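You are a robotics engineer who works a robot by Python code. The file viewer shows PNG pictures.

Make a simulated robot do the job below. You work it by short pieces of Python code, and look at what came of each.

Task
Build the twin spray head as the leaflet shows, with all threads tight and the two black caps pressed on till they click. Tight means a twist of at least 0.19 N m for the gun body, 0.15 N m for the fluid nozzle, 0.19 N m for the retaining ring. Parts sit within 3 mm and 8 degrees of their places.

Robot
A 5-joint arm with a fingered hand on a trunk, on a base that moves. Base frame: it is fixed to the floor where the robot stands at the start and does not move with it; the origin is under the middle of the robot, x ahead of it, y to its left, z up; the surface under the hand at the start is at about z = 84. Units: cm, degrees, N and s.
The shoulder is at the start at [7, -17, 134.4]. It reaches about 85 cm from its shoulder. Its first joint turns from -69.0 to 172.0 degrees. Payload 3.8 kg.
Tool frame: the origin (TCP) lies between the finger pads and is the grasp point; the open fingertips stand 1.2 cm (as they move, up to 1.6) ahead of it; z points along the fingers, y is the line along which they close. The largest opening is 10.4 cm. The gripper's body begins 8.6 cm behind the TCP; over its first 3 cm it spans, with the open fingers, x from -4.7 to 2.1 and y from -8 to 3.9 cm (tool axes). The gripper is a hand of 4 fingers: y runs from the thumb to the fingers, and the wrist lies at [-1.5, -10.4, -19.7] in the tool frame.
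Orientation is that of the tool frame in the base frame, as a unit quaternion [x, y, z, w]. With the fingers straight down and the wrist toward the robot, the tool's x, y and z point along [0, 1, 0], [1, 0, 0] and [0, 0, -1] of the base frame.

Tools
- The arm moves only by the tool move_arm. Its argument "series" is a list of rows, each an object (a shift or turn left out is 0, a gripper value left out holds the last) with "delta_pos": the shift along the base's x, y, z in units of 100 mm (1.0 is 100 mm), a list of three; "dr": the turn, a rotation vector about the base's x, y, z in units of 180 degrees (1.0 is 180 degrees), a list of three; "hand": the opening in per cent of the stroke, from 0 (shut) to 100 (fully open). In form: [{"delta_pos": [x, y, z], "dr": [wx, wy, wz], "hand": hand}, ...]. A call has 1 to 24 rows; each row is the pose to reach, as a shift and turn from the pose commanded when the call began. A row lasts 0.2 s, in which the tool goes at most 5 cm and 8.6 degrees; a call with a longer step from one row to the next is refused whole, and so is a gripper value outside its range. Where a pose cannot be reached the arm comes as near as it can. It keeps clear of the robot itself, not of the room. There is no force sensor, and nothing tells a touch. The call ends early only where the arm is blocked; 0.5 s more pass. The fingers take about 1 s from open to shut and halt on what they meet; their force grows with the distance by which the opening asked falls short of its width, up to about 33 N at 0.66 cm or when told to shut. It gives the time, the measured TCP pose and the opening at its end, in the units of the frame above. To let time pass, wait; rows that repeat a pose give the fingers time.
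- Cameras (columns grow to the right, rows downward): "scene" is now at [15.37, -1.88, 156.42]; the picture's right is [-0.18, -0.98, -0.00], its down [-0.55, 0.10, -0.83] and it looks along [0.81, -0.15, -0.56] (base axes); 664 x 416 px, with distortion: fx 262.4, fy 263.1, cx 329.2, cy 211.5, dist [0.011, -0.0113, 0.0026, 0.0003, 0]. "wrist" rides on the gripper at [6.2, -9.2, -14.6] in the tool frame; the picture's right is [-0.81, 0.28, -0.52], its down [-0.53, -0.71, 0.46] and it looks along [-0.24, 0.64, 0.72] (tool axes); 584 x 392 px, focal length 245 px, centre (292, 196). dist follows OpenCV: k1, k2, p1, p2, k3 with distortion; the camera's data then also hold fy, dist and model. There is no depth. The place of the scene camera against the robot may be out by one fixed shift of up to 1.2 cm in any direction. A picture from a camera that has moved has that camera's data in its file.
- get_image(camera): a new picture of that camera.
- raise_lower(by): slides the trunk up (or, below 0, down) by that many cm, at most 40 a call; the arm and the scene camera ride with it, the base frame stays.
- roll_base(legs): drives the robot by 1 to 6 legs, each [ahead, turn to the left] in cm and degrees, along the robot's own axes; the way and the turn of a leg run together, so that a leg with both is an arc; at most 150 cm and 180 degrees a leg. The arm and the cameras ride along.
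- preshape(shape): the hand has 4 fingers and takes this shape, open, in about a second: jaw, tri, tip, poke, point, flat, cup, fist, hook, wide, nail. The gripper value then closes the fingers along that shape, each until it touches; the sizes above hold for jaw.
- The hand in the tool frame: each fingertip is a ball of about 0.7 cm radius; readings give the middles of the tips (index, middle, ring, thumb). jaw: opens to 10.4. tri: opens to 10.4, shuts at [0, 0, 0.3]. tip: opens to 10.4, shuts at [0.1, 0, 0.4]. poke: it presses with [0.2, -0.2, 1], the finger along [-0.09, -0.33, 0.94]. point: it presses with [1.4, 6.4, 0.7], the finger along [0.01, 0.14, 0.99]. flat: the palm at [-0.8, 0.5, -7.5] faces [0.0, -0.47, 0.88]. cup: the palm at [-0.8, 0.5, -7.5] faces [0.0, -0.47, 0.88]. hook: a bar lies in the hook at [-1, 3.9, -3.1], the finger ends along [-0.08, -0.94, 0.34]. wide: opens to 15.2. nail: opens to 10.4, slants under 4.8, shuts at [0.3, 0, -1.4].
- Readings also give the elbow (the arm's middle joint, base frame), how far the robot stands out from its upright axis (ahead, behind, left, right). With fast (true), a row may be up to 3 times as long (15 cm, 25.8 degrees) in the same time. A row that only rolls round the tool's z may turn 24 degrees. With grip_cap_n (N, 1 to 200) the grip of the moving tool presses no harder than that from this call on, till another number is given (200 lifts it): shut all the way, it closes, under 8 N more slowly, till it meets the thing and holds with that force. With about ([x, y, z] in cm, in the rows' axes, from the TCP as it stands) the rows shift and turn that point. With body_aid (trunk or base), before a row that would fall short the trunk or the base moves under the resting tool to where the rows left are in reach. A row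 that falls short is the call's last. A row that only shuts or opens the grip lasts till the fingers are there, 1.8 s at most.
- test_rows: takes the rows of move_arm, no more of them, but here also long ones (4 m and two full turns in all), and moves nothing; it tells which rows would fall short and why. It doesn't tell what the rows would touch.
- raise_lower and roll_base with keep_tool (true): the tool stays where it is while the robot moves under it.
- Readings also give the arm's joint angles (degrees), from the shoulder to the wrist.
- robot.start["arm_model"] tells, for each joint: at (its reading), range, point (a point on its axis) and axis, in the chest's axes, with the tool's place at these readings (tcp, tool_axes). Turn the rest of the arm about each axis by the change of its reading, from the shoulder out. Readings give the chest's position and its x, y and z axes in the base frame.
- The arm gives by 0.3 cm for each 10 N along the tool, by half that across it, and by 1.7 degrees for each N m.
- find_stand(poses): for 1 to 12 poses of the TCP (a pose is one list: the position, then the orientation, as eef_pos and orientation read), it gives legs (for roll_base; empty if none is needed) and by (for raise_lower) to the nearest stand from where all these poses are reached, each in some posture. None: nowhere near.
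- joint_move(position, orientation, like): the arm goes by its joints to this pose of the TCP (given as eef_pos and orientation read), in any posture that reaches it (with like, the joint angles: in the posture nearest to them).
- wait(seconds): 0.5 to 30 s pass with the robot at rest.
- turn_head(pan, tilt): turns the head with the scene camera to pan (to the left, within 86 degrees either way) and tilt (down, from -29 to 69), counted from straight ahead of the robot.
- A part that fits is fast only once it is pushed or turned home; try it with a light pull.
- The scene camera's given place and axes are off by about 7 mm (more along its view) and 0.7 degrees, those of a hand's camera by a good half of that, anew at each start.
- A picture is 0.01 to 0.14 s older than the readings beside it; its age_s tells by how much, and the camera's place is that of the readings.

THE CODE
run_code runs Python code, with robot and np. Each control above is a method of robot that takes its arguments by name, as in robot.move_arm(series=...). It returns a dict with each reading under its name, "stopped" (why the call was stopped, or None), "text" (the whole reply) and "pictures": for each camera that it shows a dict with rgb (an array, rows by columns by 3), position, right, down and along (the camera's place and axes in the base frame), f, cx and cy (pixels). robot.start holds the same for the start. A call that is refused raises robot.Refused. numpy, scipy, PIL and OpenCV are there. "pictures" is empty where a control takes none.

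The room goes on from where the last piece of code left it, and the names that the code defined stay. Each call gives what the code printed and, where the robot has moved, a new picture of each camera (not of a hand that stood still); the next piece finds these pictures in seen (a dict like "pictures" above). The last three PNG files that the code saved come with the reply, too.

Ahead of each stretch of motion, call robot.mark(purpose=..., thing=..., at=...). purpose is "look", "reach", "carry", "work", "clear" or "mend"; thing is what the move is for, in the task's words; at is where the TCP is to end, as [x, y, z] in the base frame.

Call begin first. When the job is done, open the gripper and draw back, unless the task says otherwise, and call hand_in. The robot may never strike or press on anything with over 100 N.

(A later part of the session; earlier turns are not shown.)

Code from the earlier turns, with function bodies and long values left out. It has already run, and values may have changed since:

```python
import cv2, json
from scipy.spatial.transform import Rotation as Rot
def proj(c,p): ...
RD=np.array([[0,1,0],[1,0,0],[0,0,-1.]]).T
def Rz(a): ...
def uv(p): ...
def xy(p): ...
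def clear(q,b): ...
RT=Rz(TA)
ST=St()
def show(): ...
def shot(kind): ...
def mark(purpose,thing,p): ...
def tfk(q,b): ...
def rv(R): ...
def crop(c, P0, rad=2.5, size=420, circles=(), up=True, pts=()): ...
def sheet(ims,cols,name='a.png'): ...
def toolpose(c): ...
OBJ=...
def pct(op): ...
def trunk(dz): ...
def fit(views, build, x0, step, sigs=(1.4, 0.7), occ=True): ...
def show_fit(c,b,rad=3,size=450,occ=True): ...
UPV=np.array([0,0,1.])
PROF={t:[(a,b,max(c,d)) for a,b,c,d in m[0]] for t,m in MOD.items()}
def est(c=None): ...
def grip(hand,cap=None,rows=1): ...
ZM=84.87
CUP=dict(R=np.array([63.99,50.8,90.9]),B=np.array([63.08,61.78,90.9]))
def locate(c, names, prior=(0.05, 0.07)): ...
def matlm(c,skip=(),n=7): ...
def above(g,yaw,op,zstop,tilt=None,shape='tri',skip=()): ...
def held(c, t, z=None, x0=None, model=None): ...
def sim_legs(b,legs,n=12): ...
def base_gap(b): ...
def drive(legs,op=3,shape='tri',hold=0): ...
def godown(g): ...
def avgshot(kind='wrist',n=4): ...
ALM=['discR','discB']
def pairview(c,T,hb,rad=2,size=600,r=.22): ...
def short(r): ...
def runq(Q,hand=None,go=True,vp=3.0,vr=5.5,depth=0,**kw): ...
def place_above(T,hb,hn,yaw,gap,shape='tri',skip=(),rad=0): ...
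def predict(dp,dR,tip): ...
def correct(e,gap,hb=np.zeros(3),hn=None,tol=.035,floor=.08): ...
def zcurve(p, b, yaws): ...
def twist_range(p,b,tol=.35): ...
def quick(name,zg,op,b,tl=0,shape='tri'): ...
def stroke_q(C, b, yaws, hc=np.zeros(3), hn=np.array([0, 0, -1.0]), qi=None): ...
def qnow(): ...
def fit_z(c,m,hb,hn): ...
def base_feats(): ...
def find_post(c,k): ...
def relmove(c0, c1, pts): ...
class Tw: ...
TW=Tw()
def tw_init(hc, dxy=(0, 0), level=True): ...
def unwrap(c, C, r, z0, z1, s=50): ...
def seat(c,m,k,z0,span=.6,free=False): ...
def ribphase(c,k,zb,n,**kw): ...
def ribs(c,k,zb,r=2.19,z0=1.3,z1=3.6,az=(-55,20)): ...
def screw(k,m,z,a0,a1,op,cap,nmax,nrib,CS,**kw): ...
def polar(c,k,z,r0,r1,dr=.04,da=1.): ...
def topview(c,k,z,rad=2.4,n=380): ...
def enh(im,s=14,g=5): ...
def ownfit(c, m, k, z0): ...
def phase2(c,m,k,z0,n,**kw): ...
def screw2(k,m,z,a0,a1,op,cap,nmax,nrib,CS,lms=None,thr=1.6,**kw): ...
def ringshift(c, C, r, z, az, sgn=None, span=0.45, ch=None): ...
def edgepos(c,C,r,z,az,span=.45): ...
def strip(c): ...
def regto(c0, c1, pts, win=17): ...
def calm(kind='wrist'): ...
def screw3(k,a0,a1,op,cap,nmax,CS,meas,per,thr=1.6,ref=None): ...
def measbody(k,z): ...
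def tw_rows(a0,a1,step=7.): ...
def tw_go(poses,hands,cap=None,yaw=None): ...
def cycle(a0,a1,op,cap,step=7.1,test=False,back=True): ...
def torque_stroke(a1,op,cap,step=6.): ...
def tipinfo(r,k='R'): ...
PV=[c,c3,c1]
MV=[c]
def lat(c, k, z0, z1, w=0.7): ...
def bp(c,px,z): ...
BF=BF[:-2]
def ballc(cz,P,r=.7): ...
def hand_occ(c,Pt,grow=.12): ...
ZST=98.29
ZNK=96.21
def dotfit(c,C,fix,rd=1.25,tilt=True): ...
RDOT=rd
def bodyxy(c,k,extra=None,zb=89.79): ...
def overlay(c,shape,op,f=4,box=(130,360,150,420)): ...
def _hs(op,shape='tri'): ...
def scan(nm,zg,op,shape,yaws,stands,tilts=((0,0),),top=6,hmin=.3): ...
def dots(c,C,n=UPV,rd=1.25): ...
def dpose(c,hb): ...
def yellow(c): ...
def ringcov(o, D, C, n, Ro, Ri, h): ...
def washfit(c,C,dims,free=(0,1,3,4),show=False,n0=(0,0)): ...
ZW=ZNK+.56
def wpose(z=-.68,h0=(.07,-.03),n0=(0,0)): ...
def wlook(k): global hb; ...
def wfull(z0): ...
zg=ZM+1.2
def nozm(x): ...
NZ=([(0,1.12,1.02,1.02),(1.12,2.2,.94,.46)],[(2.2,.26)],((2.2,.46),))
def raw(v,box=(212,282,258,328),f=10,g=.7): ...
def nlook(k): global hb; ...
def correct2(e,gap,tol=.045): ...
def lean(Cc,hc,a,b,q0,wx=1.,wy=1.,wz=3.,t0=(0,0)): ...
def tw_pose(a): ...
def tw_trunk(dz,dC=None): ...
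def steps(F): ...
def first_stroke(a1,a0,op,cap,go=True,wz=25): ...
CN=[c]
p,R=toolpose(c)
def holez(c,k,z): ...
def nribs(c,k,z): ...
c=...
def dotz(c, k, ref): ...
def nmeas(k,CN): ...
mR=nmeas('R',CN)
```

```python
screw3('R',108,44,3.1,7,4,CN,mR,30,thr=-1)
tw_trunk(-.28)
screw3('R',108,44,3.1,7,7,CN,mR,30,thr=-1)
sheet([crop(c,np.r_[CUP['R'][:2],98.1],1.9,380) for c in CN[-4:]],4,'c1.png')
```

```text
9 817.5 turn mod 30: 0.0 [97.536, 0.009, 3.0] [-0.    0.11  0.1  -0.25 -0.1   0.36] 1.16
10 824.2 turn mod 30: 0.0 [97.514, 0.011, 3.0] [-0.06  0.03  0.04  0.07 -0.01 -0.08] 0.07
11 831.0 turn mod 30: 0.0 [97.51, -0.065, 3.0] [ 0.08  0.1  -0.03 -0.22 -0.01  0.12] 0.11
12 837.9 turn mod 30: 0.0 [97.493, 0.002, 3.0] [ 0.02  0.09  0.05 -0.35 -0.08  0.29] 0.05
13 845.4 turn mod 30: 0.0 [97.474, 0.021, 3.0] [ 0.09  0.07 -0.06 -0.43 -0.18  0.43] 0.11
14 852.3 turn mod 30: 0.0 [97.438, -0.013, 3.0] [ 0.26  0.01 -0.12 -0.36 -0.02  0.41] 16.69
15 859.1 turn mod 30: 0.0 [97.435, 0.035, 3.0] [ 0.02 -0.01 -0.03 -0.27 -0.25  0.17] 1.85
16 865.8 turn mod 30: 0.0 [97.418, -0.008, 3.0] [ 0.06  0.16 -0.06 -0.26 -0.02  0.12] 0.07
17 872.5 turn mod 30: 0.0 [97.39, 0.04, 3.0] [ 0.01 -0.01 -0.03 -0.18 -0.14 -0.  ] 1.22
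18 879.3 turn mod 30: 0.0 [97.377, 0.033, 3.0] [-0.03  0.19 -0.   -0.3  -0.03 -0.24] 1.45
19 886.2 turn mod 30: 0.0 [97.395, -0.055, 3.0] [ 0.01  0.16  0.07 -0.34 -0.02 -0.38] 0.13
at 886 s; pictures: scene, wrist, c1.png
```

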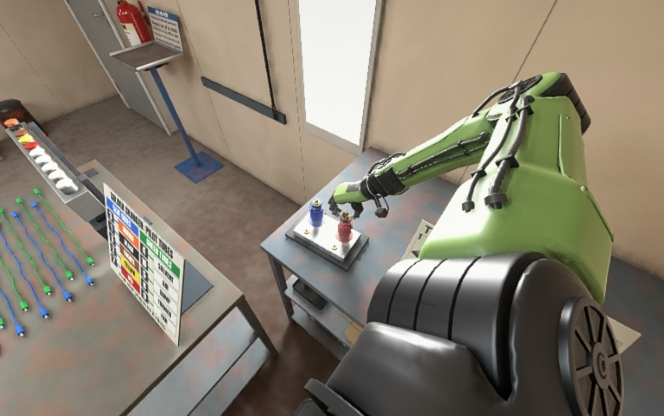

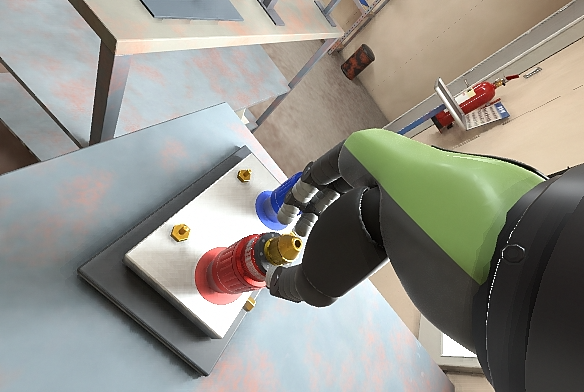

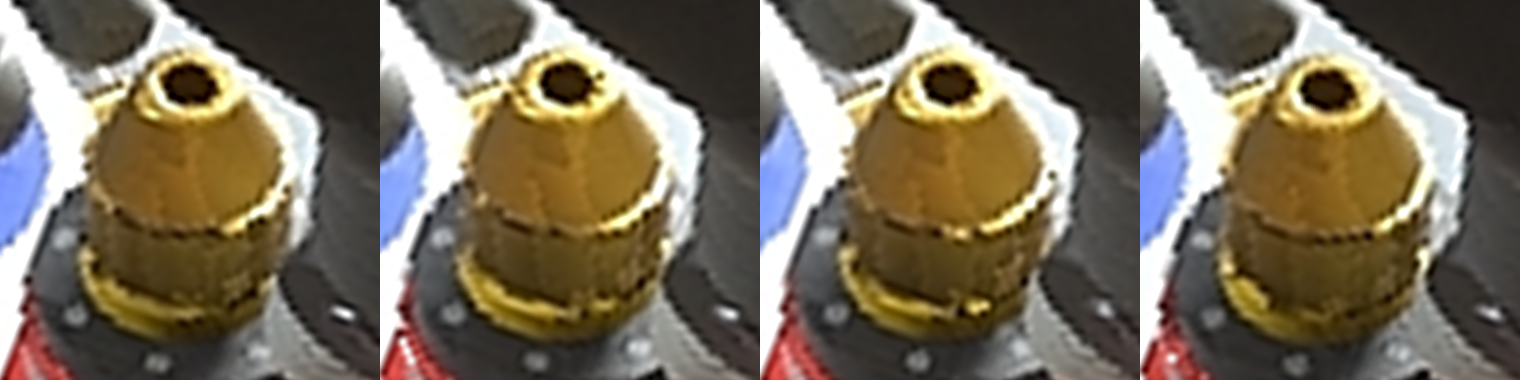

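```python
def gauge_stroke(a1,cap):
    F=[TW.cur]*2+tw_rows(TW.yaw,a1,7.1);F+=[F[-1]]
    assert tw_go(F,[0]*len(F),cap,a1)
    c=shot('wrist');Rm=Rot.from_matrix([toolpose(c)[1],ST.R]).mean().as_matrix();g=np.degrees(rv(Rm@TW.cur[1].T))
    print('give',g.round(2),'shift',(ST.p-TW.cur[0]).round(2),'op',ST.op,'tips x',ST.tips[[0,1,3],0],'q5 %.1f'%(ST.q[4]-tw_pose(a1)[1][4]));return g[2],c
def swing_back(a0,op):
    Bk=[TW.cur]+tw_rows(TW.yaw,a0,7.1);assert tw_go(Bk,[pct(op)]*len(Bk),None,a0)
def after(CN,meas):
    c=shot('wrist');r=regto(CN[0],c,BF);CN.append(c);print('   ',len(CN)-1,np.round(meas(c)[1:],3))
GV=[]
for i in range(3):
    g,ch=gauge_stroke(50,20);GV.append(g)
    if i and g-GV[0]>.3: break
    swing_back(108,3.1);after(CN,mR)
sheet([crop(c,np.r_[CUP['R'][:2],98.1],1.9,380) for c in CN[-3:]+[ch]],4,'c1.png')
```

```text
give [-0.14  0.02 -0.51] shift [ 0.12 -0.16 -0.19] op 1.36 tips x [ 0.89 -0.89 -0.01] q5 1.2
    20 [97.35 -0.04  3.  ]
give [ 0.14 -0.34 -0.52] shift [-0.02 -0.16  0.05] op 0.97 tips x [ 0.89 -0.77 -0.05] q5 0.6
    21 [97.34  0.05  3.  ]
give [ 0.   -0.09 -0.49] shift [-0.19 -0.07 -0.01] op 1.08 tips x [ 0.8  -1.03 -0.09] q5 0.8
    22 [97.34 -0.02  3.  ]
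at 906 s; pictures: scene, wrist, c1.png
```

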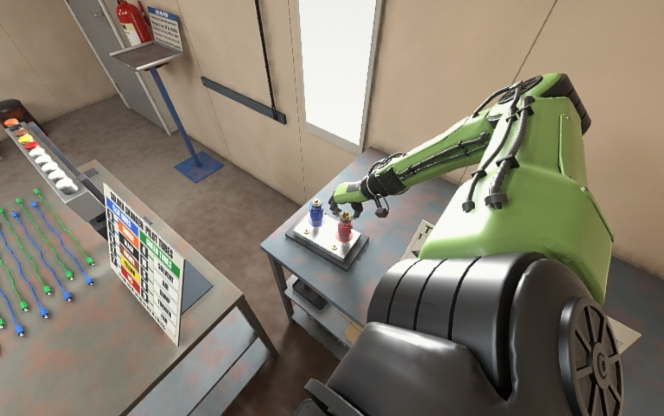

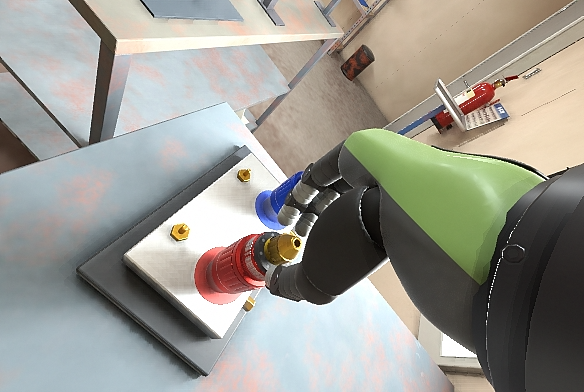

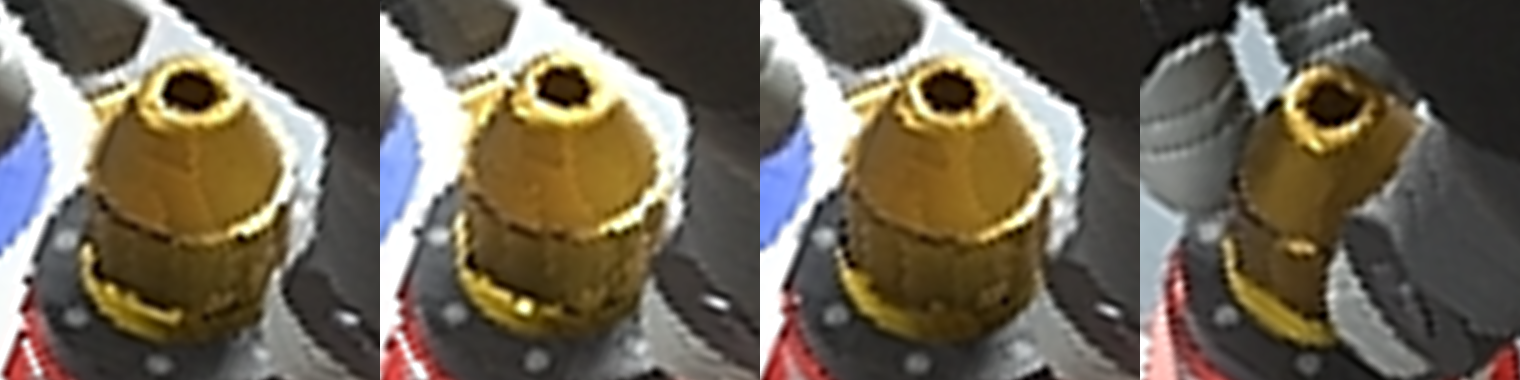

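```python
for i in range(4):
    g,ch=gauge_stroke(50,20);GV.append(g)
    if g-GV[0]>.25 or ST.tips[3,0]<-.25: break
    swing_back(108,3.1);after(CN,mR)
sheet([crop(c,np.r_[CUP['R'][:2],98.1],1.9,380) for c in CN[-3:]+[ch]],4,'c1.png')
```

```text
give [ 0.07  0.02 -0.38] shift [-0.05 -0.07  0.05] op 1.28 tips x [ 0.78 -0.84 -0.11] q5 0.6
    23 [97.3  0.   3. ]
give [-0.05  0.11 -0.33] shift [-0.07 -0.15 -0.08] op 1.04 tips x [ 0.99 -0.9   0.01] q5 0.4
    24 [97.28  0.06  3.  ]
give [ 0.04  0.05 -0.31] shift [-0.02 -0.03 -0.1 ] op 1.26 tips x [ 0.8  -0.81 -0.31] q5 0.3
at 923 s; pictures: scene, wrist, c1.png
```

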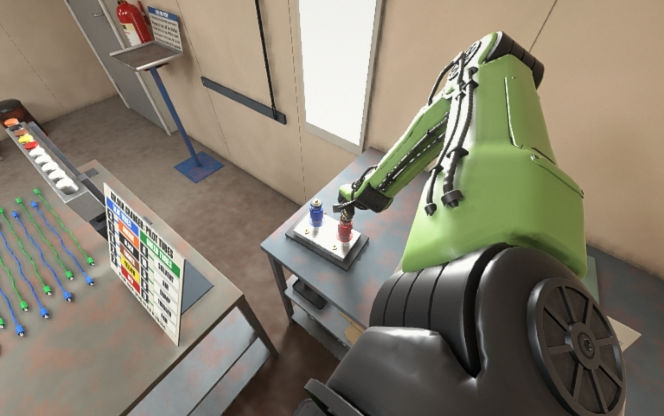

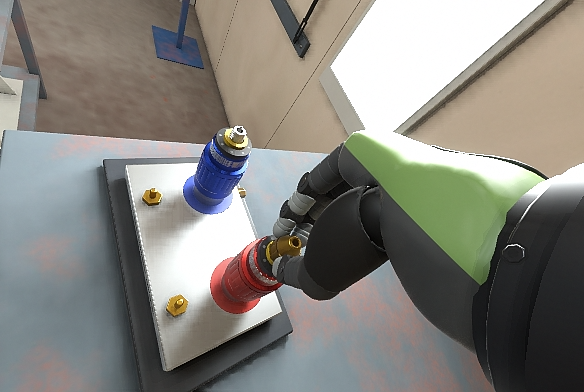

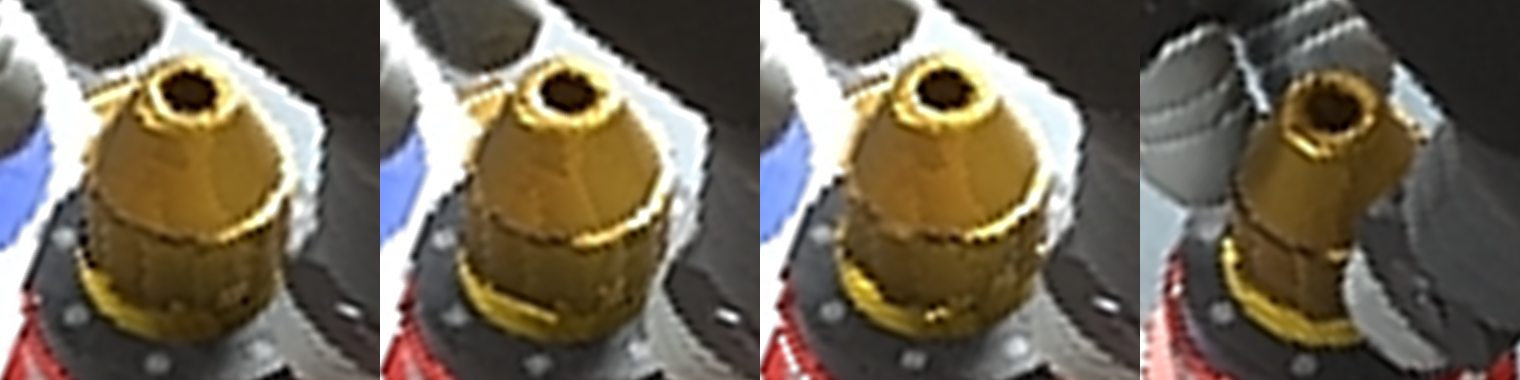

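```python
swing_back(108,3.1);after(CN,mR)
g,ch=gauge_stroke(50,30);GV.append(g);print(ST.tips.tolist())
sheet([crop(c,np.r_[CUP['R'][:2],98.1],1.9,380) for c in CN[-3:]+[ch]],4,'c1.png')
```

```text
25 [97.3  -0.06  3.  ]
give [-0.04  0.07  0.03] shift [-0.22 -0.01 -0.03] op 1.06 tips x [ 0.73 -0.86 -0.53] q5 0.1
[[0.73, 0.99, 0.34], [-0.86, 1.22, 0.3], [-2.47, -0.41, -6.51], [-0.53, -1.49, 0.19]]
at 930 s; pictures: scene, wrist, c1.png
```

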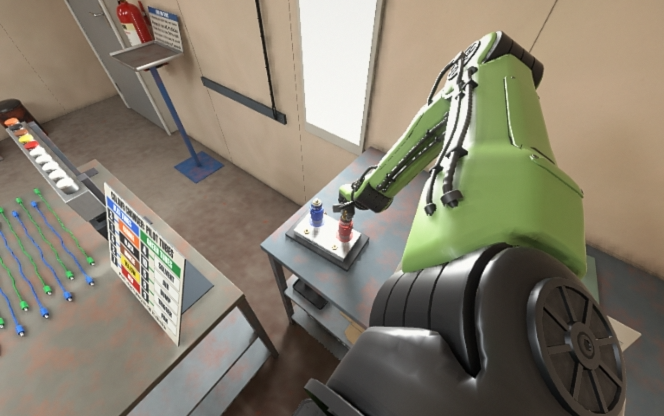

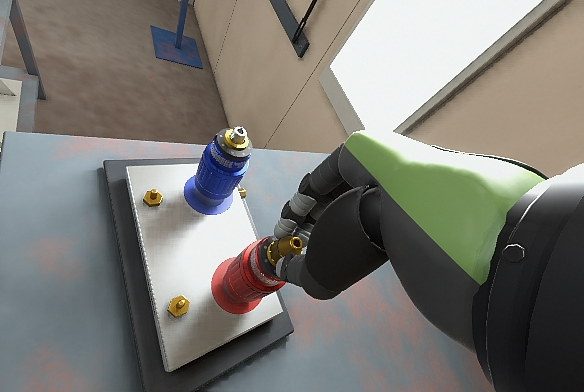

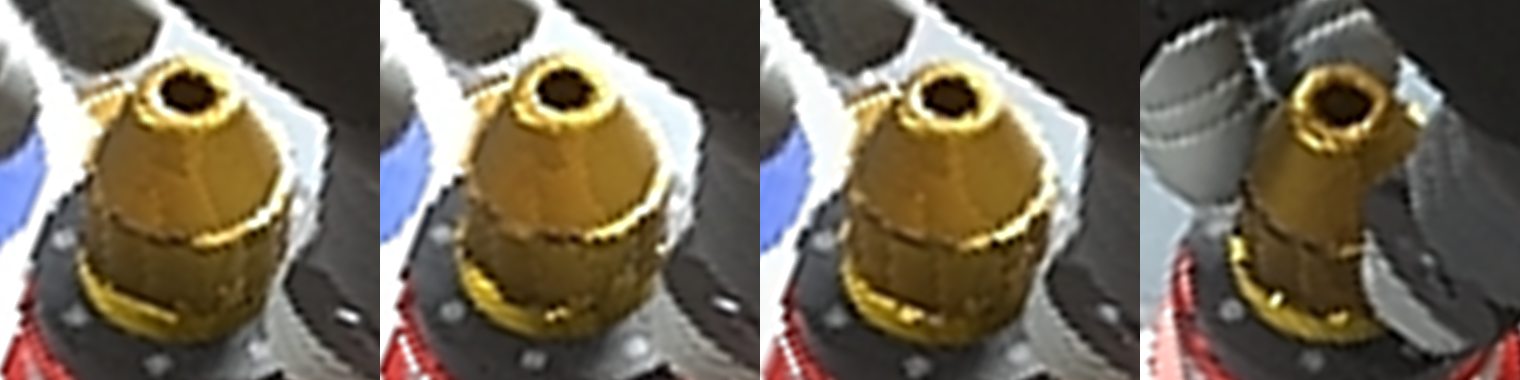

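```python
def release_gauge(op,ch):
    R0_=Rot.from_matrix([toolpose(ch)[1],ST.R]).mean().as_matrix();q0_=ST.q.copy();p0_=ST.p.copy();grip(pct(op));c=shot('wrist');R1=Rot.from_matrix([toolpose(c)[1],ST.R]).mean().as_matrix()
    d=np.degrees(rv(R0_@R1.T));r=locate(c,ALM);x=regto(c,ch,BF);d2=np.degrees(rv(toolpose(ch)[1]@toolpose(c)[1].T))
    print('give',d.round(2),'-> %.2f Nm'%(d[2]/1.7),'by picture',d2.round(2),'dq',(q0_-ST.q).round(2),'shift',(p0_-ST.p).round(2));return c
c=release_gauge(3.1,ch);print(holez(c,'R',97.3),seat(c,NZ,'R',97.3))
sheet([crop(c,np.r_[CUP[k][:2],97.8],2.4,500,[(np.r_[CUP[k][:2],ZW+.4],1.12),(np.r_[CUP[k][:2],ZW],1.12)]) for k in 'RB'],2,'c1.png')
```

```text
give [ 0.23 -0.14  0.11] -> 0.07 Nm by picture [ 0.04 -0.28  0.42] dq [ 0.2 -0.1  0.   0.  -0.2] shift [-0.22  0.02  0.14]
(np.float64(97.24999999999913), np.float64(0.04053932711417942)) (np.float64(97.319), np.float64(1.51))
at 931 s; pictures: scene, wrist, c1.png
```

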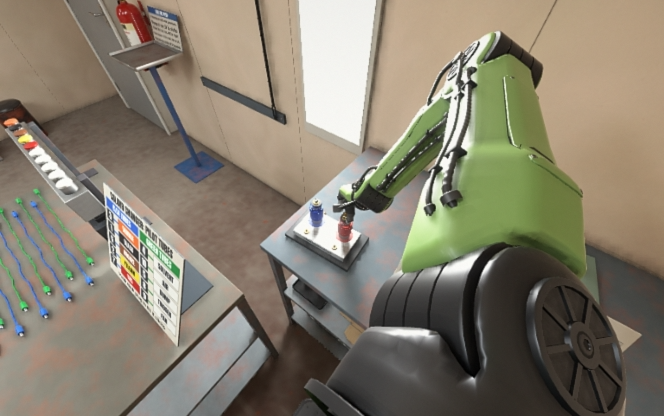

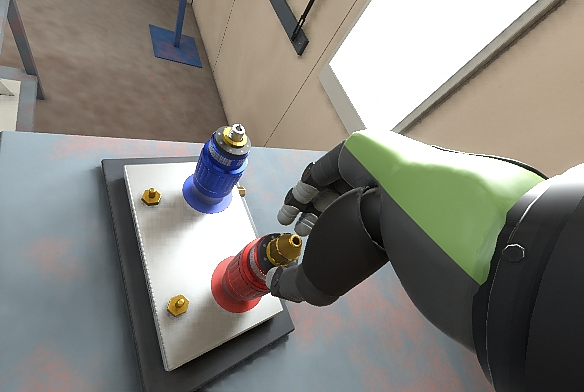

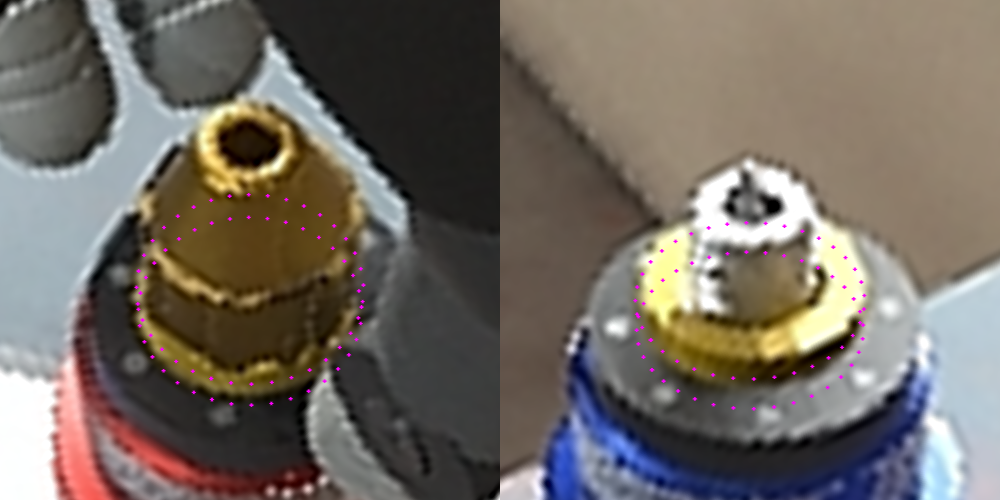

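```python
cprev=avgshot('wrist',4);locate(cprev,ALM)
swing_back(95,3.1)
g,ch=gauge_stroke(50,200);GV.append(g);print(ST.tips.tolist())
c=release_gauge(3.1,ch);c=avgshot('wrist',4);locate(c,ALM);regto(cprev,c,BF);print(holez(cprev,'R',97.3),holez(c,'R',97.3))
sheet([np.clip(255*(crop(v,np.r_[CUP['R'][:2],98.0],1.7,600)/200.)**.7,0,255).astype(np.uint8) for v in (cprev,c)],2,'c1.png')
```

```text
give [ 0.15  0.38 -0.21] shift [-0.3  -0.25 -0.15] op 0.45 tips x [ 1.1  -0.98 -0.51] q5 -0.2
[[1.1, 0.01, 0.1], [-0.98, 1.35, 0.34], [-2.47, -0.48, -6.64], [-0.51, -1.19, 0.2]]
give [ 0.25  0.2  -0.06] -> -0.03 Nm by picture [0.16 0.09 0.1 ] dq [ 0.4 -0.6  0.5 -0.3 -0.6] shift [-0.32 -0.23 -0.03]
(np.float64(97.24999999999913), np.float64(0.0740815003192497)) (np.float64(97.2799999999991), np.float64(0.09406556979570928))
at 938 s; pictures: scene, wrist, c1.png
```

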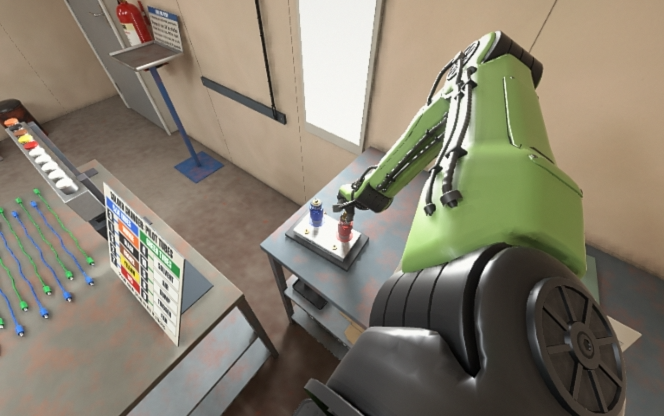

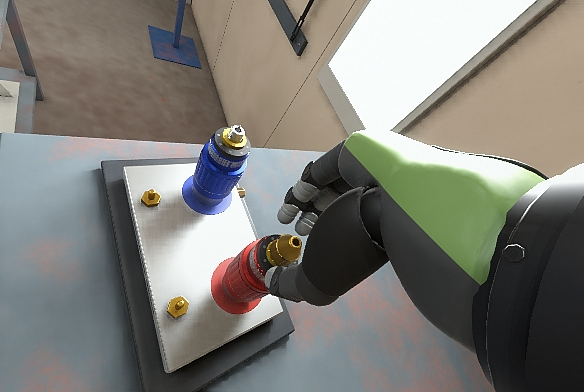

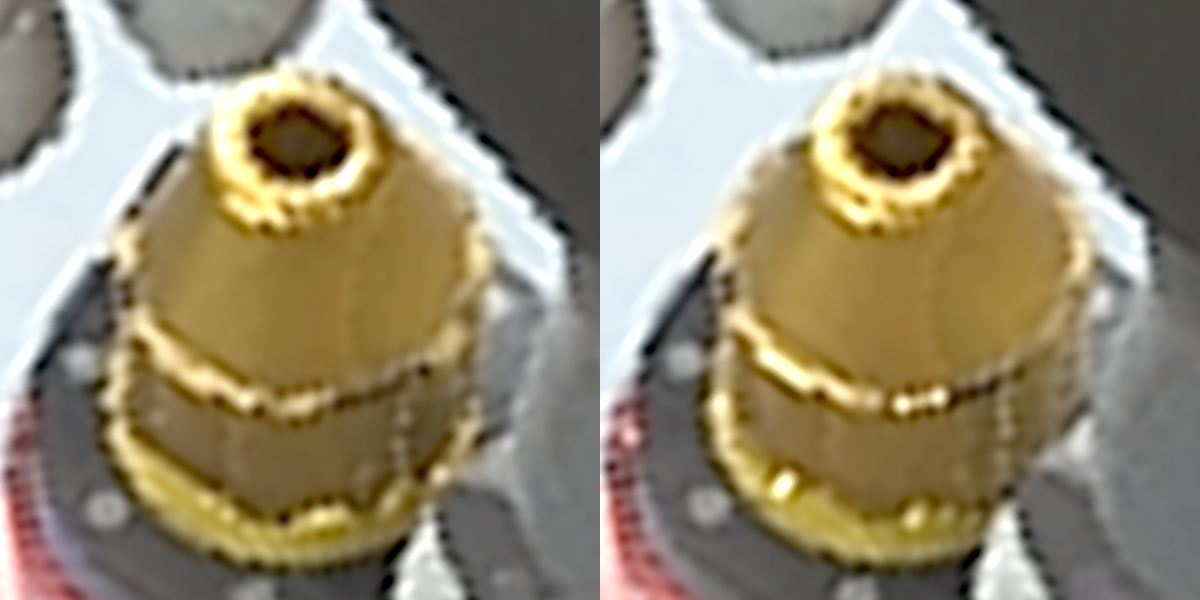

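```python
PROF['cupNoz']=PROF['cupWash']+[(9.7,10.9,1.05),(10.9,12.,.9)];OBJ['cupR']=('cupNoz',*OBJ['cupR'][1:])
mark('clear','fluid nozzle',ST.p+[0,0,148.3-ST.b[3]]);trunk(148.3-ST.b[3]);show()
c=avgshot('wrist');print(locate(c,ALM));PV.append(c)
print([(u,h,round(base_gap((u,20,h,140)),1)) for u in (14.5,15.3,16) for h in (40,46,52,56,60)])
S3=[(u,v,h) for u,h in ((13.1,60),(13.1,68),(14.3,57),(15.3,52),(16,47)) for v in (16,20,24)]
o=scan('nozB',zg,2.9,'tri',(8,14,20),S3,tilts=((0,0),(-3,0)),top=0,hmin=.3);print([(x[4],x[2],x[3][0],x[0],x[1],x[6][:3]) for x in o[:20]])
```

```text
t 939.4 p [ 64.02  50.9  104.43] yaw 49.8 z-axis [-1.13  2.38] q [-64.3 106.2 104.7 -37.1 141.4] b [ 13.16  13.71  89.28 148.36] op 3.19 stop None
(['discR', 'discB'], array([-0.03,  0.06,  0.  ,  0.06,  0.03,  0.03]), array([ 0.02,  0.01, -0.12, -0.07]))
[(14.5, 40, np.float64(4.1)), (14.5, 46, np.float64(3.2)), (14.5, 52, np.float64(1.8)), (14.5, 56, np.float64(1.1)), (14.5, 60, np.float64(0.4)), (15.3, 40, np.float64(3.3)), (15.3, 46, np.float64(2.4)), (15.3, 52, np.float64(1.0)), (15.3, 56, np.float64(0.3)), (15.3, 60, np.float64(-0.4)), (16, 40, np.float64(2.6)), (16, 46, np.float64(1.7)), (16, 52, np.float64(0.3)), (16, 56, np.float64(-0.4)), (16, 60, np.float64(-1.1))]
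[((15.3, 20, 52), 20, -3, 2.9, 0.5, [-64, 114, 53]), ((16, 20, 47), 20, -3, 3.1, 0.5, [-64, 121, 56]), ((16, 24, 47), 20, -3, 2.3, 0.5, [-62, 116, 54]), ((14.3, 20, 57), 20, -3, 1.9, 0.5, [-64, 107, 48]), ((15.3, 24, 52), 20, -3, 1.9, 0.5, [-62, 109, 50]), ((14.3, 24, 57), 20, -3, 0.7, 0.5, [-62, 103, 45]), ((13.1, 20, 60), 20, -3, 0.1, 0.5, [-64, 105, 42]), ((13.1, 20, 68), 20, -3, -0.3, 0.5, [-63, 94, 36]), ((13.1, 24, 60), 20, -3, -1.2, 0.5, [-62, 101, 38]), ((13.1, 24, 68), 20, -3, -2.0, 0.5, [-61, 90, 30])]
at 939 s; pictures: scene, wrist
```

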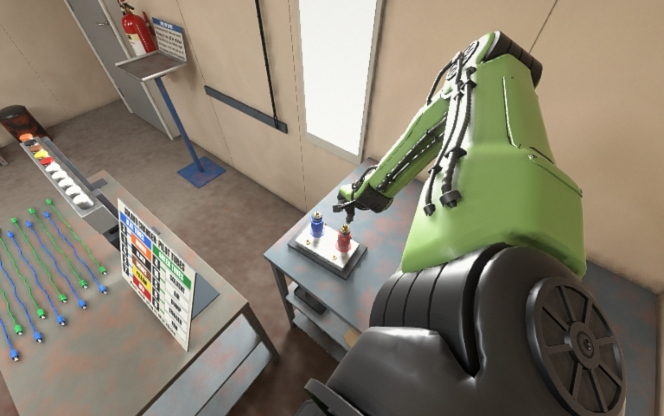

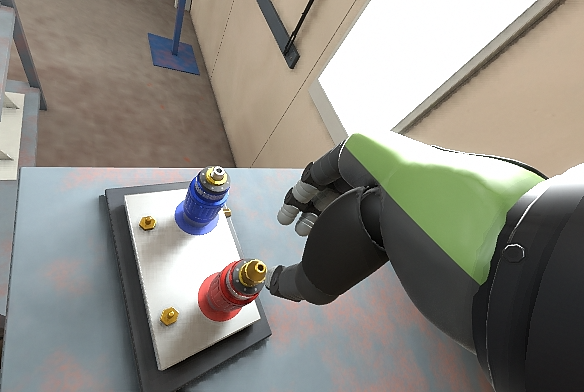

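```python
S3=[(u,v,h) for u,h in ((15.3,52),(15.6,50),(16,46)) for v in (20,22)]
o=scan('nozB',zg,2.8,'tri',(20,23),S3,tilts=((0,0),(-1.5,0),(-3,0)),top=0,hmin=.3);print([(x[4],x[2],x[3][0],x[0],x[1],x[6][:3]) for x in o[:20]])
for legs in ([[5,-20],[3.2,-19.5]],[[4,-15],[1.5,-20],[2.7,-4.3]],[[4.5,-22],[0.8,-17.3],[2.6,0]],[[5.2,-39.3],[2.3,0]],[[4,0],[0,-39.3],[3.7,0]],[[3.5,0],[2.2,-39.3],[2.6,0]]):
    Bs=sim_legs(ST.b,legs);print(legs,Bs[-1],round(min(base_gap(b) for b in Bs),2),round(min(clear(ST.q,b).min() for b in Bs),1))
```

```text
[((15.6, 22, 50), 20, -1.5, 2.6, 0.5, [-64, 115, 52]), ((16, 22, 46), 20, -1.5, 2.6, 0.5, [-64, 121, 53]), ((15.3, 20, 52), 20, -3, 2.9, 0.5, [-64, 114, 53]), ((15.6, 20, 50), 20, -3, 3.0, 0.5, [-64, 117, 55]), ((15.6, 22, 50), 20, -3, 2.6, 0.5, [-63, 114, 54]), ((16, 20, 46), 20, -3, 2.9, 0.5, [-64, 122, 56]), ((16, 22, 46), 20, -3, 2.6, 0.5, [-63, 120, 55]), ((15.3, 22, 52), 20, -1.5, 2.4, 0.5, [-64, 113, 50]), ((15.3, 22, 52), 20, -3, 2.4, 0.5, [-63, 112, 52]), ((15.6, 20, 50), 23, -1.5, 2.4, 0.4, [-63, 117, 52]), ((15.6, 20, 50), 23, -3, 2.4, 0.4, [-62, 116, 54]), ((15.3, 20, 52), 23, -1.5, 2.2, 0.4, [-63, 114, 51]), ((16, 20, 46), 23, -1.5, 2.2, 0.4, [-63, 123, 54]), ((15.3, 20, 52), 23, -3, 2.2, 0.4, [-62, 113, 52]), ((16, 20, 46), 23, -3, 2.2, 0.4, [-61, 122, 56]), ((16, 20, 46), 23, 0, 2.2, 0.3, [-64, 123, 52]), ((15.6, 22, 50), 23, -1.5, 2.0, 0.4, [-62, 115, 51]), ((16, 22, 46), 23, -1.5, 1.9, 0.4, [-62, 120, 53]), ((15.6, 22, 50), 23, -3, 1.9, 0.4, [-61, 114, 53]), ((15.3, 22, 52), 23, -1.5, 1.8, 0.4, [-63, 112, 49])]
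[[5, -20], [3.2, -19.5]] [ 15.7   21.34  49.78 148.36] 0.01 4.4
[[4, -15], [1.5, -20], [2.7, -4.3]] [ 16.04  21.13  49.98 148.36] 0.25 4.0
[[4.5, -22], [0.8, -17.3], [2.6, 0]] [ 16.16  20.76  49.98 148.36] 0.15 3.9
[[5.2, -39.3], [2.3, 0]] [ 16.42  20.25  49.98 148.36] 0.33 3.3
[[4, 0], [0, -39.3], [3.7, 0]] [ 15.59  20.54  49.98 148.36] 0.8 3.3
[[3.5, 0], [2.2, -39.3], [2.6, 0]] [ 15.63  21.22  49.98 148.36] 0.67 3.8
at 939 s; pictures: none, as the robot has not moved
```

```python
g=np.array([*OBJ['nozB'][1:3],zg]);mark('reach','fluid nozzle',g)
drive([[3.5,0],[2.2,-39.3],[2.6,0]],op=3.1)
o=scan('nozB',zg,2.8,'tri',(20,21,22),[tuple(ST.b[:3].round(2))],tilts=((-1.5,0),(-2,0),(-3,0)),top=0,hmin=.3);print([(x[2],x[3][0],x[0],x[1],x[6][:3]) for x in o])
o=[x for x in o if x[0]>2];o.sort(key=lambda x:(-x[3][0],x[2]));a,tl=o[0][2],o[0][3]
above(g,a,2.8,90.3,tilt=tl,skip=['nozB']);print(ST.tips.tolist())
c=shot('wrist');r=locate(c,matlm(c,['nozB']));est(c);f=lambda x:(NZ[0],NZ[1],np.r_[x,ZM],UPV,NZ[2]);x,s=fit([c],f,OBJ['nozB'][1:3],.08);print(r[0],r[1],ST.pe,x,s);sheet([show_fit(c,f(x),2.5,500)],1,'c1.png');MV.append(c)
```

```text
drive: arm 3.8 base 0.7 hand 3.8 [ 15.63  21.22  49.98 148.36]
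   landed [ 15.57  21.09  49.42 148.37] None
[(20, -2, 2.7, 0.5, [-64, 117, 53]), (20, -3, 2.7, 0.5, [-63, 116, 54]), (21, -3, 2.5, 0.5, [-63, 116, 54]), (21, -1.5, 2.5, 0.4, [-64, 117, 52]), (21, -2, 2.5, 0.4, [-64, 117, 53]), (22, -1.5, 2.3, 0.4, [-63, 117, 52]), (22, -2, 2.3, 0.4, [-63, 116, 52]), (22, -3, 2.2, 0.4, [-62, 116, 54])]
trunk 115.9 [-64.11 117.01  51.84  18.75 141.34] arm clear 2.5 hand (np.float64(0.43126801794703074), 'peg2')
t 949.4 p [99.96 14.01 90.31] yaw 20.9 z-axis [1.25 0.58] q [-64.3 117.   51.6  19.  141.5] b [ 15.59  21.06  49.41 120.22] op 2.89 stop None
[[0.86, 2.08, 0.36], [-0.89, 2.21, 0.43], [-2.47, -0.78, -5.54], [0.01, -2.28, 0.31]]
['capA', 'acB', 'capB'] [-0.02  0.15 -0.01  0.02  0.04  0.07] [99.94 14.01 90.45] [100.05  13.95] 1.1470787011996304
at 949 s; pictures: scene, wrist, c1.png
```

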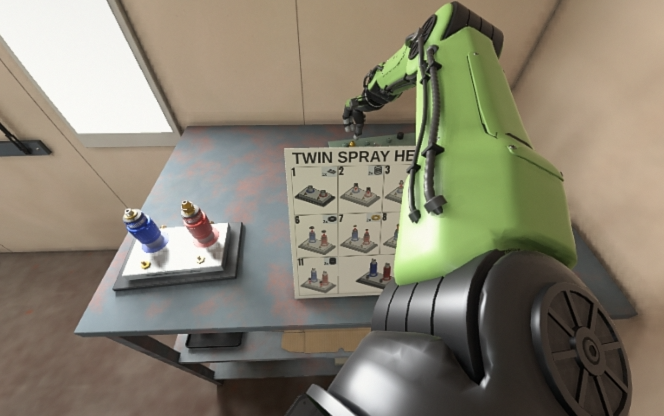

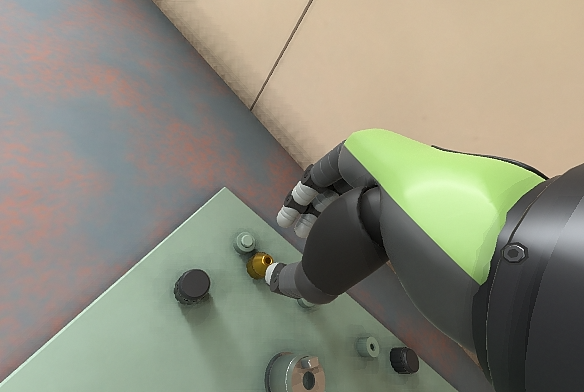

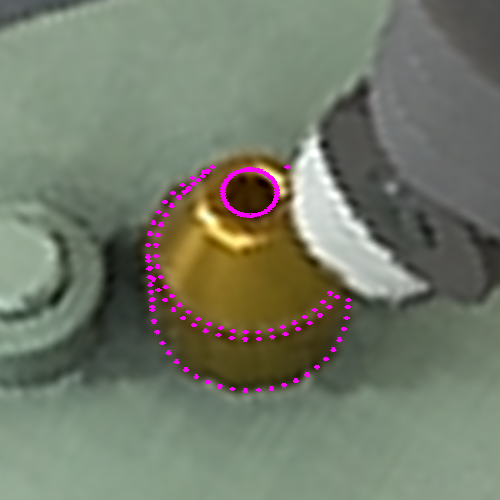

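```python
trunk(zg-ST.pe[2]);show()
c=shot('wrist');r=locate(c,matlm(c,['nozB']));est(c);print(r[0],r[1],ST.pe,ST.tips.tolist())
hb,hn,xx,s=held(c,'noz',x0=x,model=NZ[:2]);print(hb,xx,s)
sheet([show_fit(c,f(xx),3,600)],1,'c1.png')
```

```text
t 950.6 p [99.93 14.   86.11] yaw 20.9 z-axis [1.25 0.58] q [-64.3 117.1  51.6  19.  141.5] b [ 15.49  21.07  49.41 115.91] op 2.89 stop None
['capA', 'acB', 'capB'] [-0.05  0.2  -0.04 -0.02  0.04  0.1 ] [99.96 14.   86.15] [[0.83, 2.11, 0.4], [-0.89, 2.21, 0.43], [-2.47, -0.78, -5.54], [0.03, -2.39, 0.28]]
[-0.09  0.02  1.28] [100.04  13.93] 1.266626823438782
at 951 s; pictures: scene, wrist, c1.png
```

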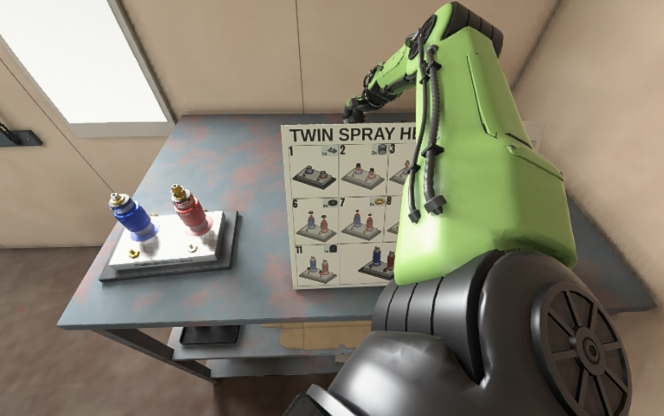

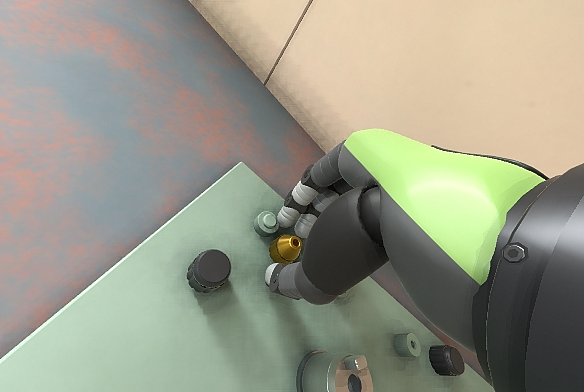

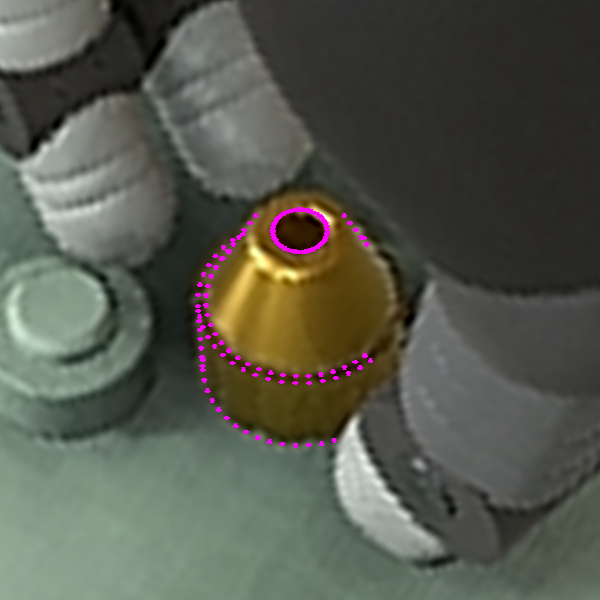

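```python
trunk(-.13);grip(0,6,rows=3);c0=shot('wrist');locate(c0,matlm(c0,['nozB']));hb,hn,xx,s=held(c0,'noz',x0=xx,model=NZ[:2]);print(ST.op,ST.tips[[0,1,3]].tolist(),hb,hn,xx,s,toolpose(c0)[0],ST.p)
mark('carry','fluid nozzle',np.r_[CUP['B'][:2],98.8])
trunk(148.3-ST.b[3]);c=avgshot('wrist',3);print(ST.op,ST.tips[[0,1,3]].tolist());MV.append(c)
def nfree(v,zb):
    p,R=toolpose(v);f=lambda x:(NZ[0],NZ[1],p+R@np.array([x[0],x[1],zb]),R@np.array([x[2],x[3],-1.]),NZ[2])
    x,s=fit([v],f,[-.08,-.05,0,0],[.04,.04,.02,.02],sigs=(1.2,.7));print(x.round(3),round(s,2),'top',(x[:2]+2.2*x[2:]).round(3));return x,show_fit(v,f(x),1.9,450)
sheet([nfree(v,hb[2])[1] for v in (c0,c)],2,'c1.png')
```

```text
1.84 [[0.94, 2.08, 0.36], [-0.94, 1.21, 0.37], [0.0, -1.88, 0.25]] [-0.04 -0.13  1.31] [-0.    0.02 -1.  ] [99.92 13.91] 1.2395001331475501 [100.    13.98  86.18] [99.98 14.   86.15]
1.41 [[0.78, 1.77, 0.4], [-0.94, 1.21, 0.37], [-0.01, -1.55, 0.28]]
[-0.04 -0.16 -0.05  0.06] 1.23 top [-0.15 -0.02]
[0.1  0.14 0.04 0.01] 1.62 top [0.18 0.16]
at 956 s; pictures: scene, wrist, c1.png
```

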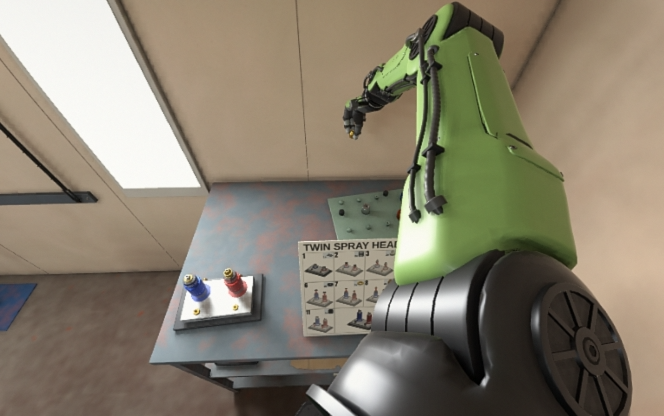

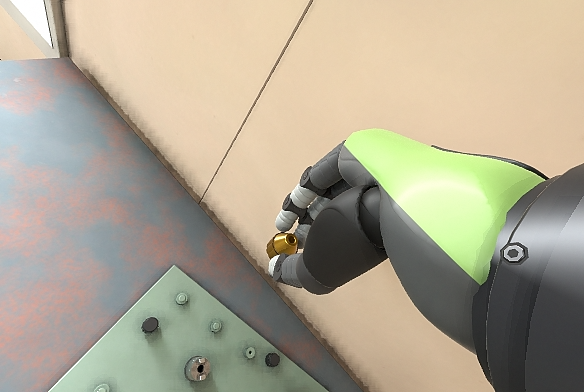

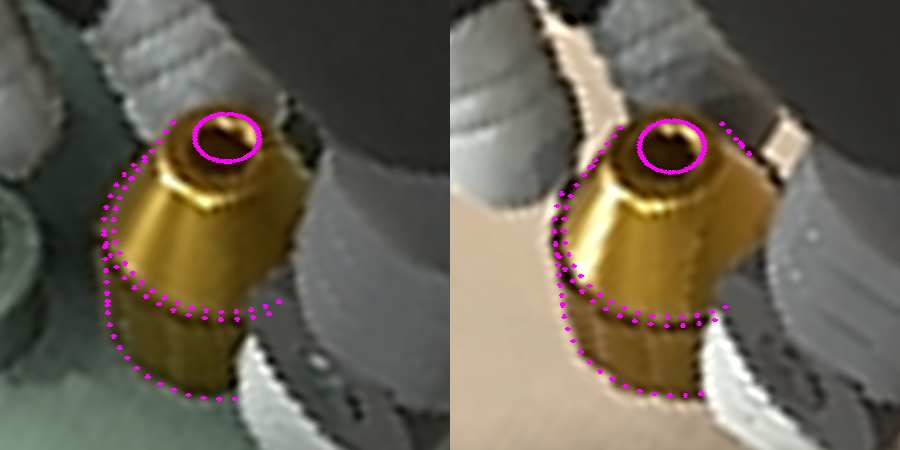

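```python
OBJ.pop('nozB');grip(0,8,rows=3);c=avgshot('wrist',3);print(ST.op,ST.tips[[0,1,3]].tolist())
x,im=nfree(c,1.28);sheet([im,raw(c,(225,270,260,305))],2,'c1.png')
```

```text
1.38 [[0.78, 1.6, 0.39], [-0.94, 1.21, 0.37], [-0.13, -1.57, 0.36]]
[0.12 0.09 0.04 0.03] 1.63 top [0.21 0.17]
at 957 s; pictures: scene, wrist, c1.png
```

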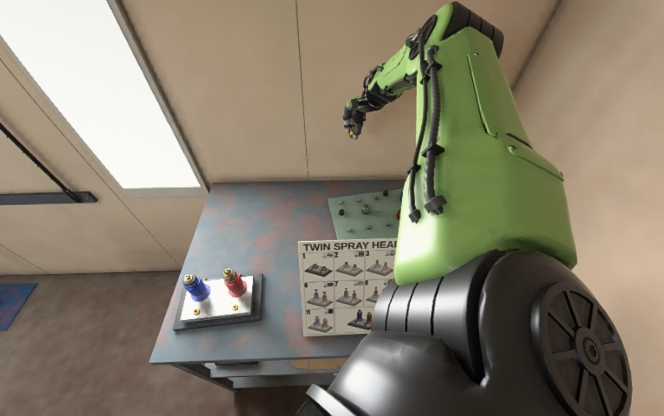

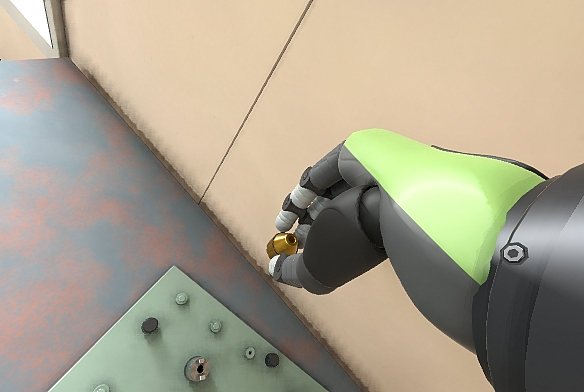

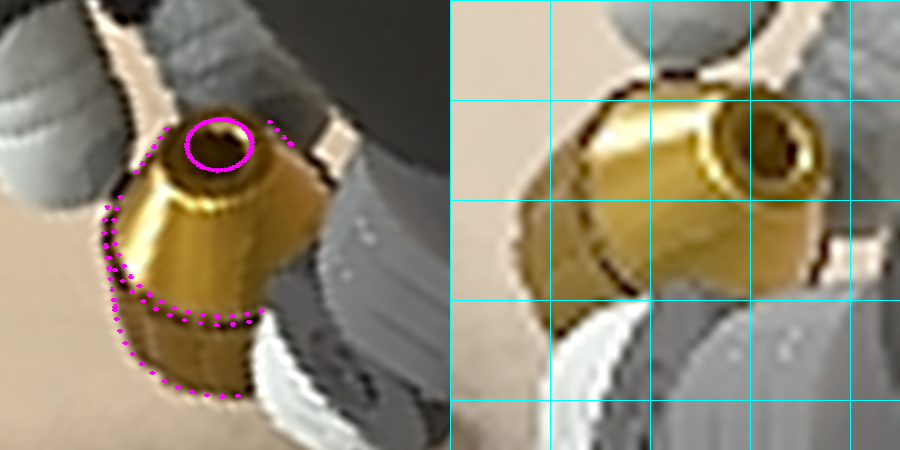

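```python
hb=np.array([.12,.09,1.28]);hn=np.array([.035,.03,-1.]);hn/=np.linalg.norm(hn)
drive([[-3.8,0],[0,91-ST.b[2]],[6,0]],op=1.5)
c=avgshot('wrist',3);print(ST.op,ST.tips[[0,1,3]].tolist());x,im=nfree(c,1.28);assert ST.op>1.1
hb=np.r_[x[:2],1.28];hn=np.r_[(x[2:]+[.035,.03])/2,-1];hn/=np.linalg.norm(hn)
T=np.r_[CUP['B'][:2],ZST]
place_above(T,hb,hn,96,1.1,rad=1.1)
c,e,im2=nlook('B');x,im=nfree(c,1.28);sheet([np.hstack([cv2.resize(im,(500,500)),im2])],1,'c1.png')
```

```text
drive: arm 26.3 base 0.9 hand 25.5 [ 13.01  24.18  91.   148.37]
   landed [ 12.99  24.18  91.49 148.36] None
1.23 [[0.78, 1.6, 0.39], [-0.91, 1.05, 0.37], [-0.02, -1.59, 0.31]]
[ 0.19  0.04 -0.13 -0.  ] 1.16 top [-0.1   0.03]
trunk 144.5 [-52.19  88.7   92.63  -2.1   83.42] arm clear 15.5
t 964.7 p [ 63.18  61.78 100.66] yaw 96.0 z-axis [2.47 0.98] q [-52.1  88.5  92.4  -1.8  83.3] b [ 13.02  24.26  91.48 145.8 ] op 1.13 stop None
(array([ 0.02, -0.05]), np.float64(1.24)) noz-T [ 0.06 -0.03  1.26] 1.05 tool [ 0.18 -0.03  1.28] tilt [ 0.1 -0.1] 1.13 [[0.78, 1.6, 0.39], [-0.91, 1.05, 0.37], [-0.02, -1.59, 0.31]]
[ 0.17 -0.03 -0.1  -0.04] 1.06 top [-0.06 -0.12]
at 965 s; pictures: scene, wrist, c1.png
```

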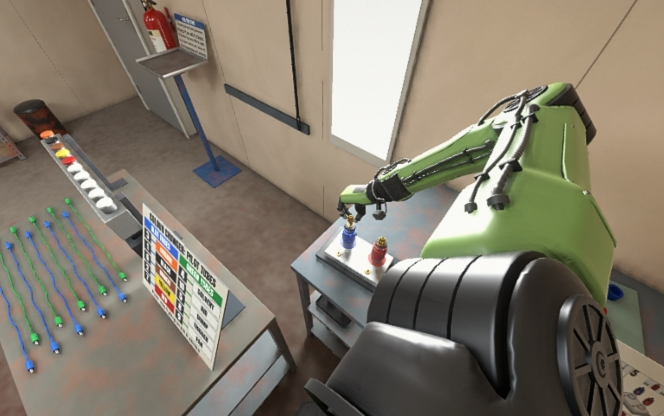

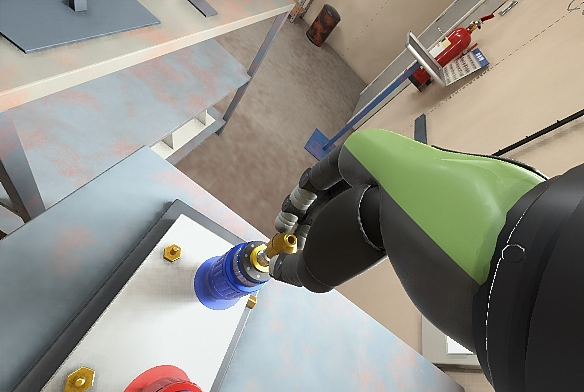

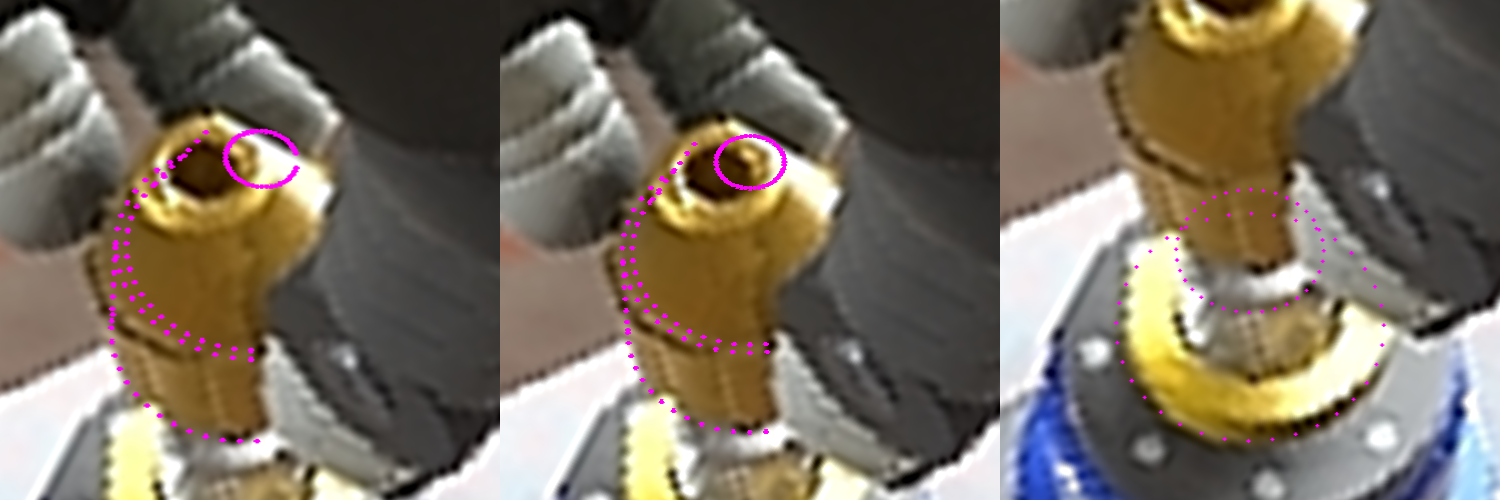

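```python
def nfree(v,zb,x0s=None,show=True):
    p,R=toolpose(v);f=lambda x:(NZ[0],NZ[1],p+R@np.array([x[0],x[1],zb]),R@np.array([x[2],x[3],-1.]),NZ[2]);out=[]
    for x0 in x0s or [(a-1.0*t,b-1.0*u,t,u) for a,b in ((0,0),(.3,.1)) for t in (-.1,.05,.2,.3) for u in (-.08,.08)]:
        x,s=fit([v],f,x0,[.04,.04,.02,.02],sigs=(1.2,.7));out.append((s,x))
    out.sort(key=lambda a:-a[0]);s,x=out[0];print([(round(s,2),x.round(2).tolist()) for s,x in out[:4]]);return x,show_fit(v,f(x),1.9,500)
cc=avgshot('wrist',4);locate(cc,ALM);est(cc);x,im=nfree(cc,1.28);sheet([im,raw(cc,(222,272,258,308))],2,'c1.png')
```

```text
[(np.float64(1.47), [0.13, 0.01, 0.09, 0.03]), (np.float64(1.46), [0.13, 0.01, 0.09, 0.03]), (np.float64(1.46), [0.13, 0.01, 0.09, 0.03]), (np.float64(1.46), [0.13, 0.01, 0.09, 0.03])]
at 965 s; pictures: c1.png
```

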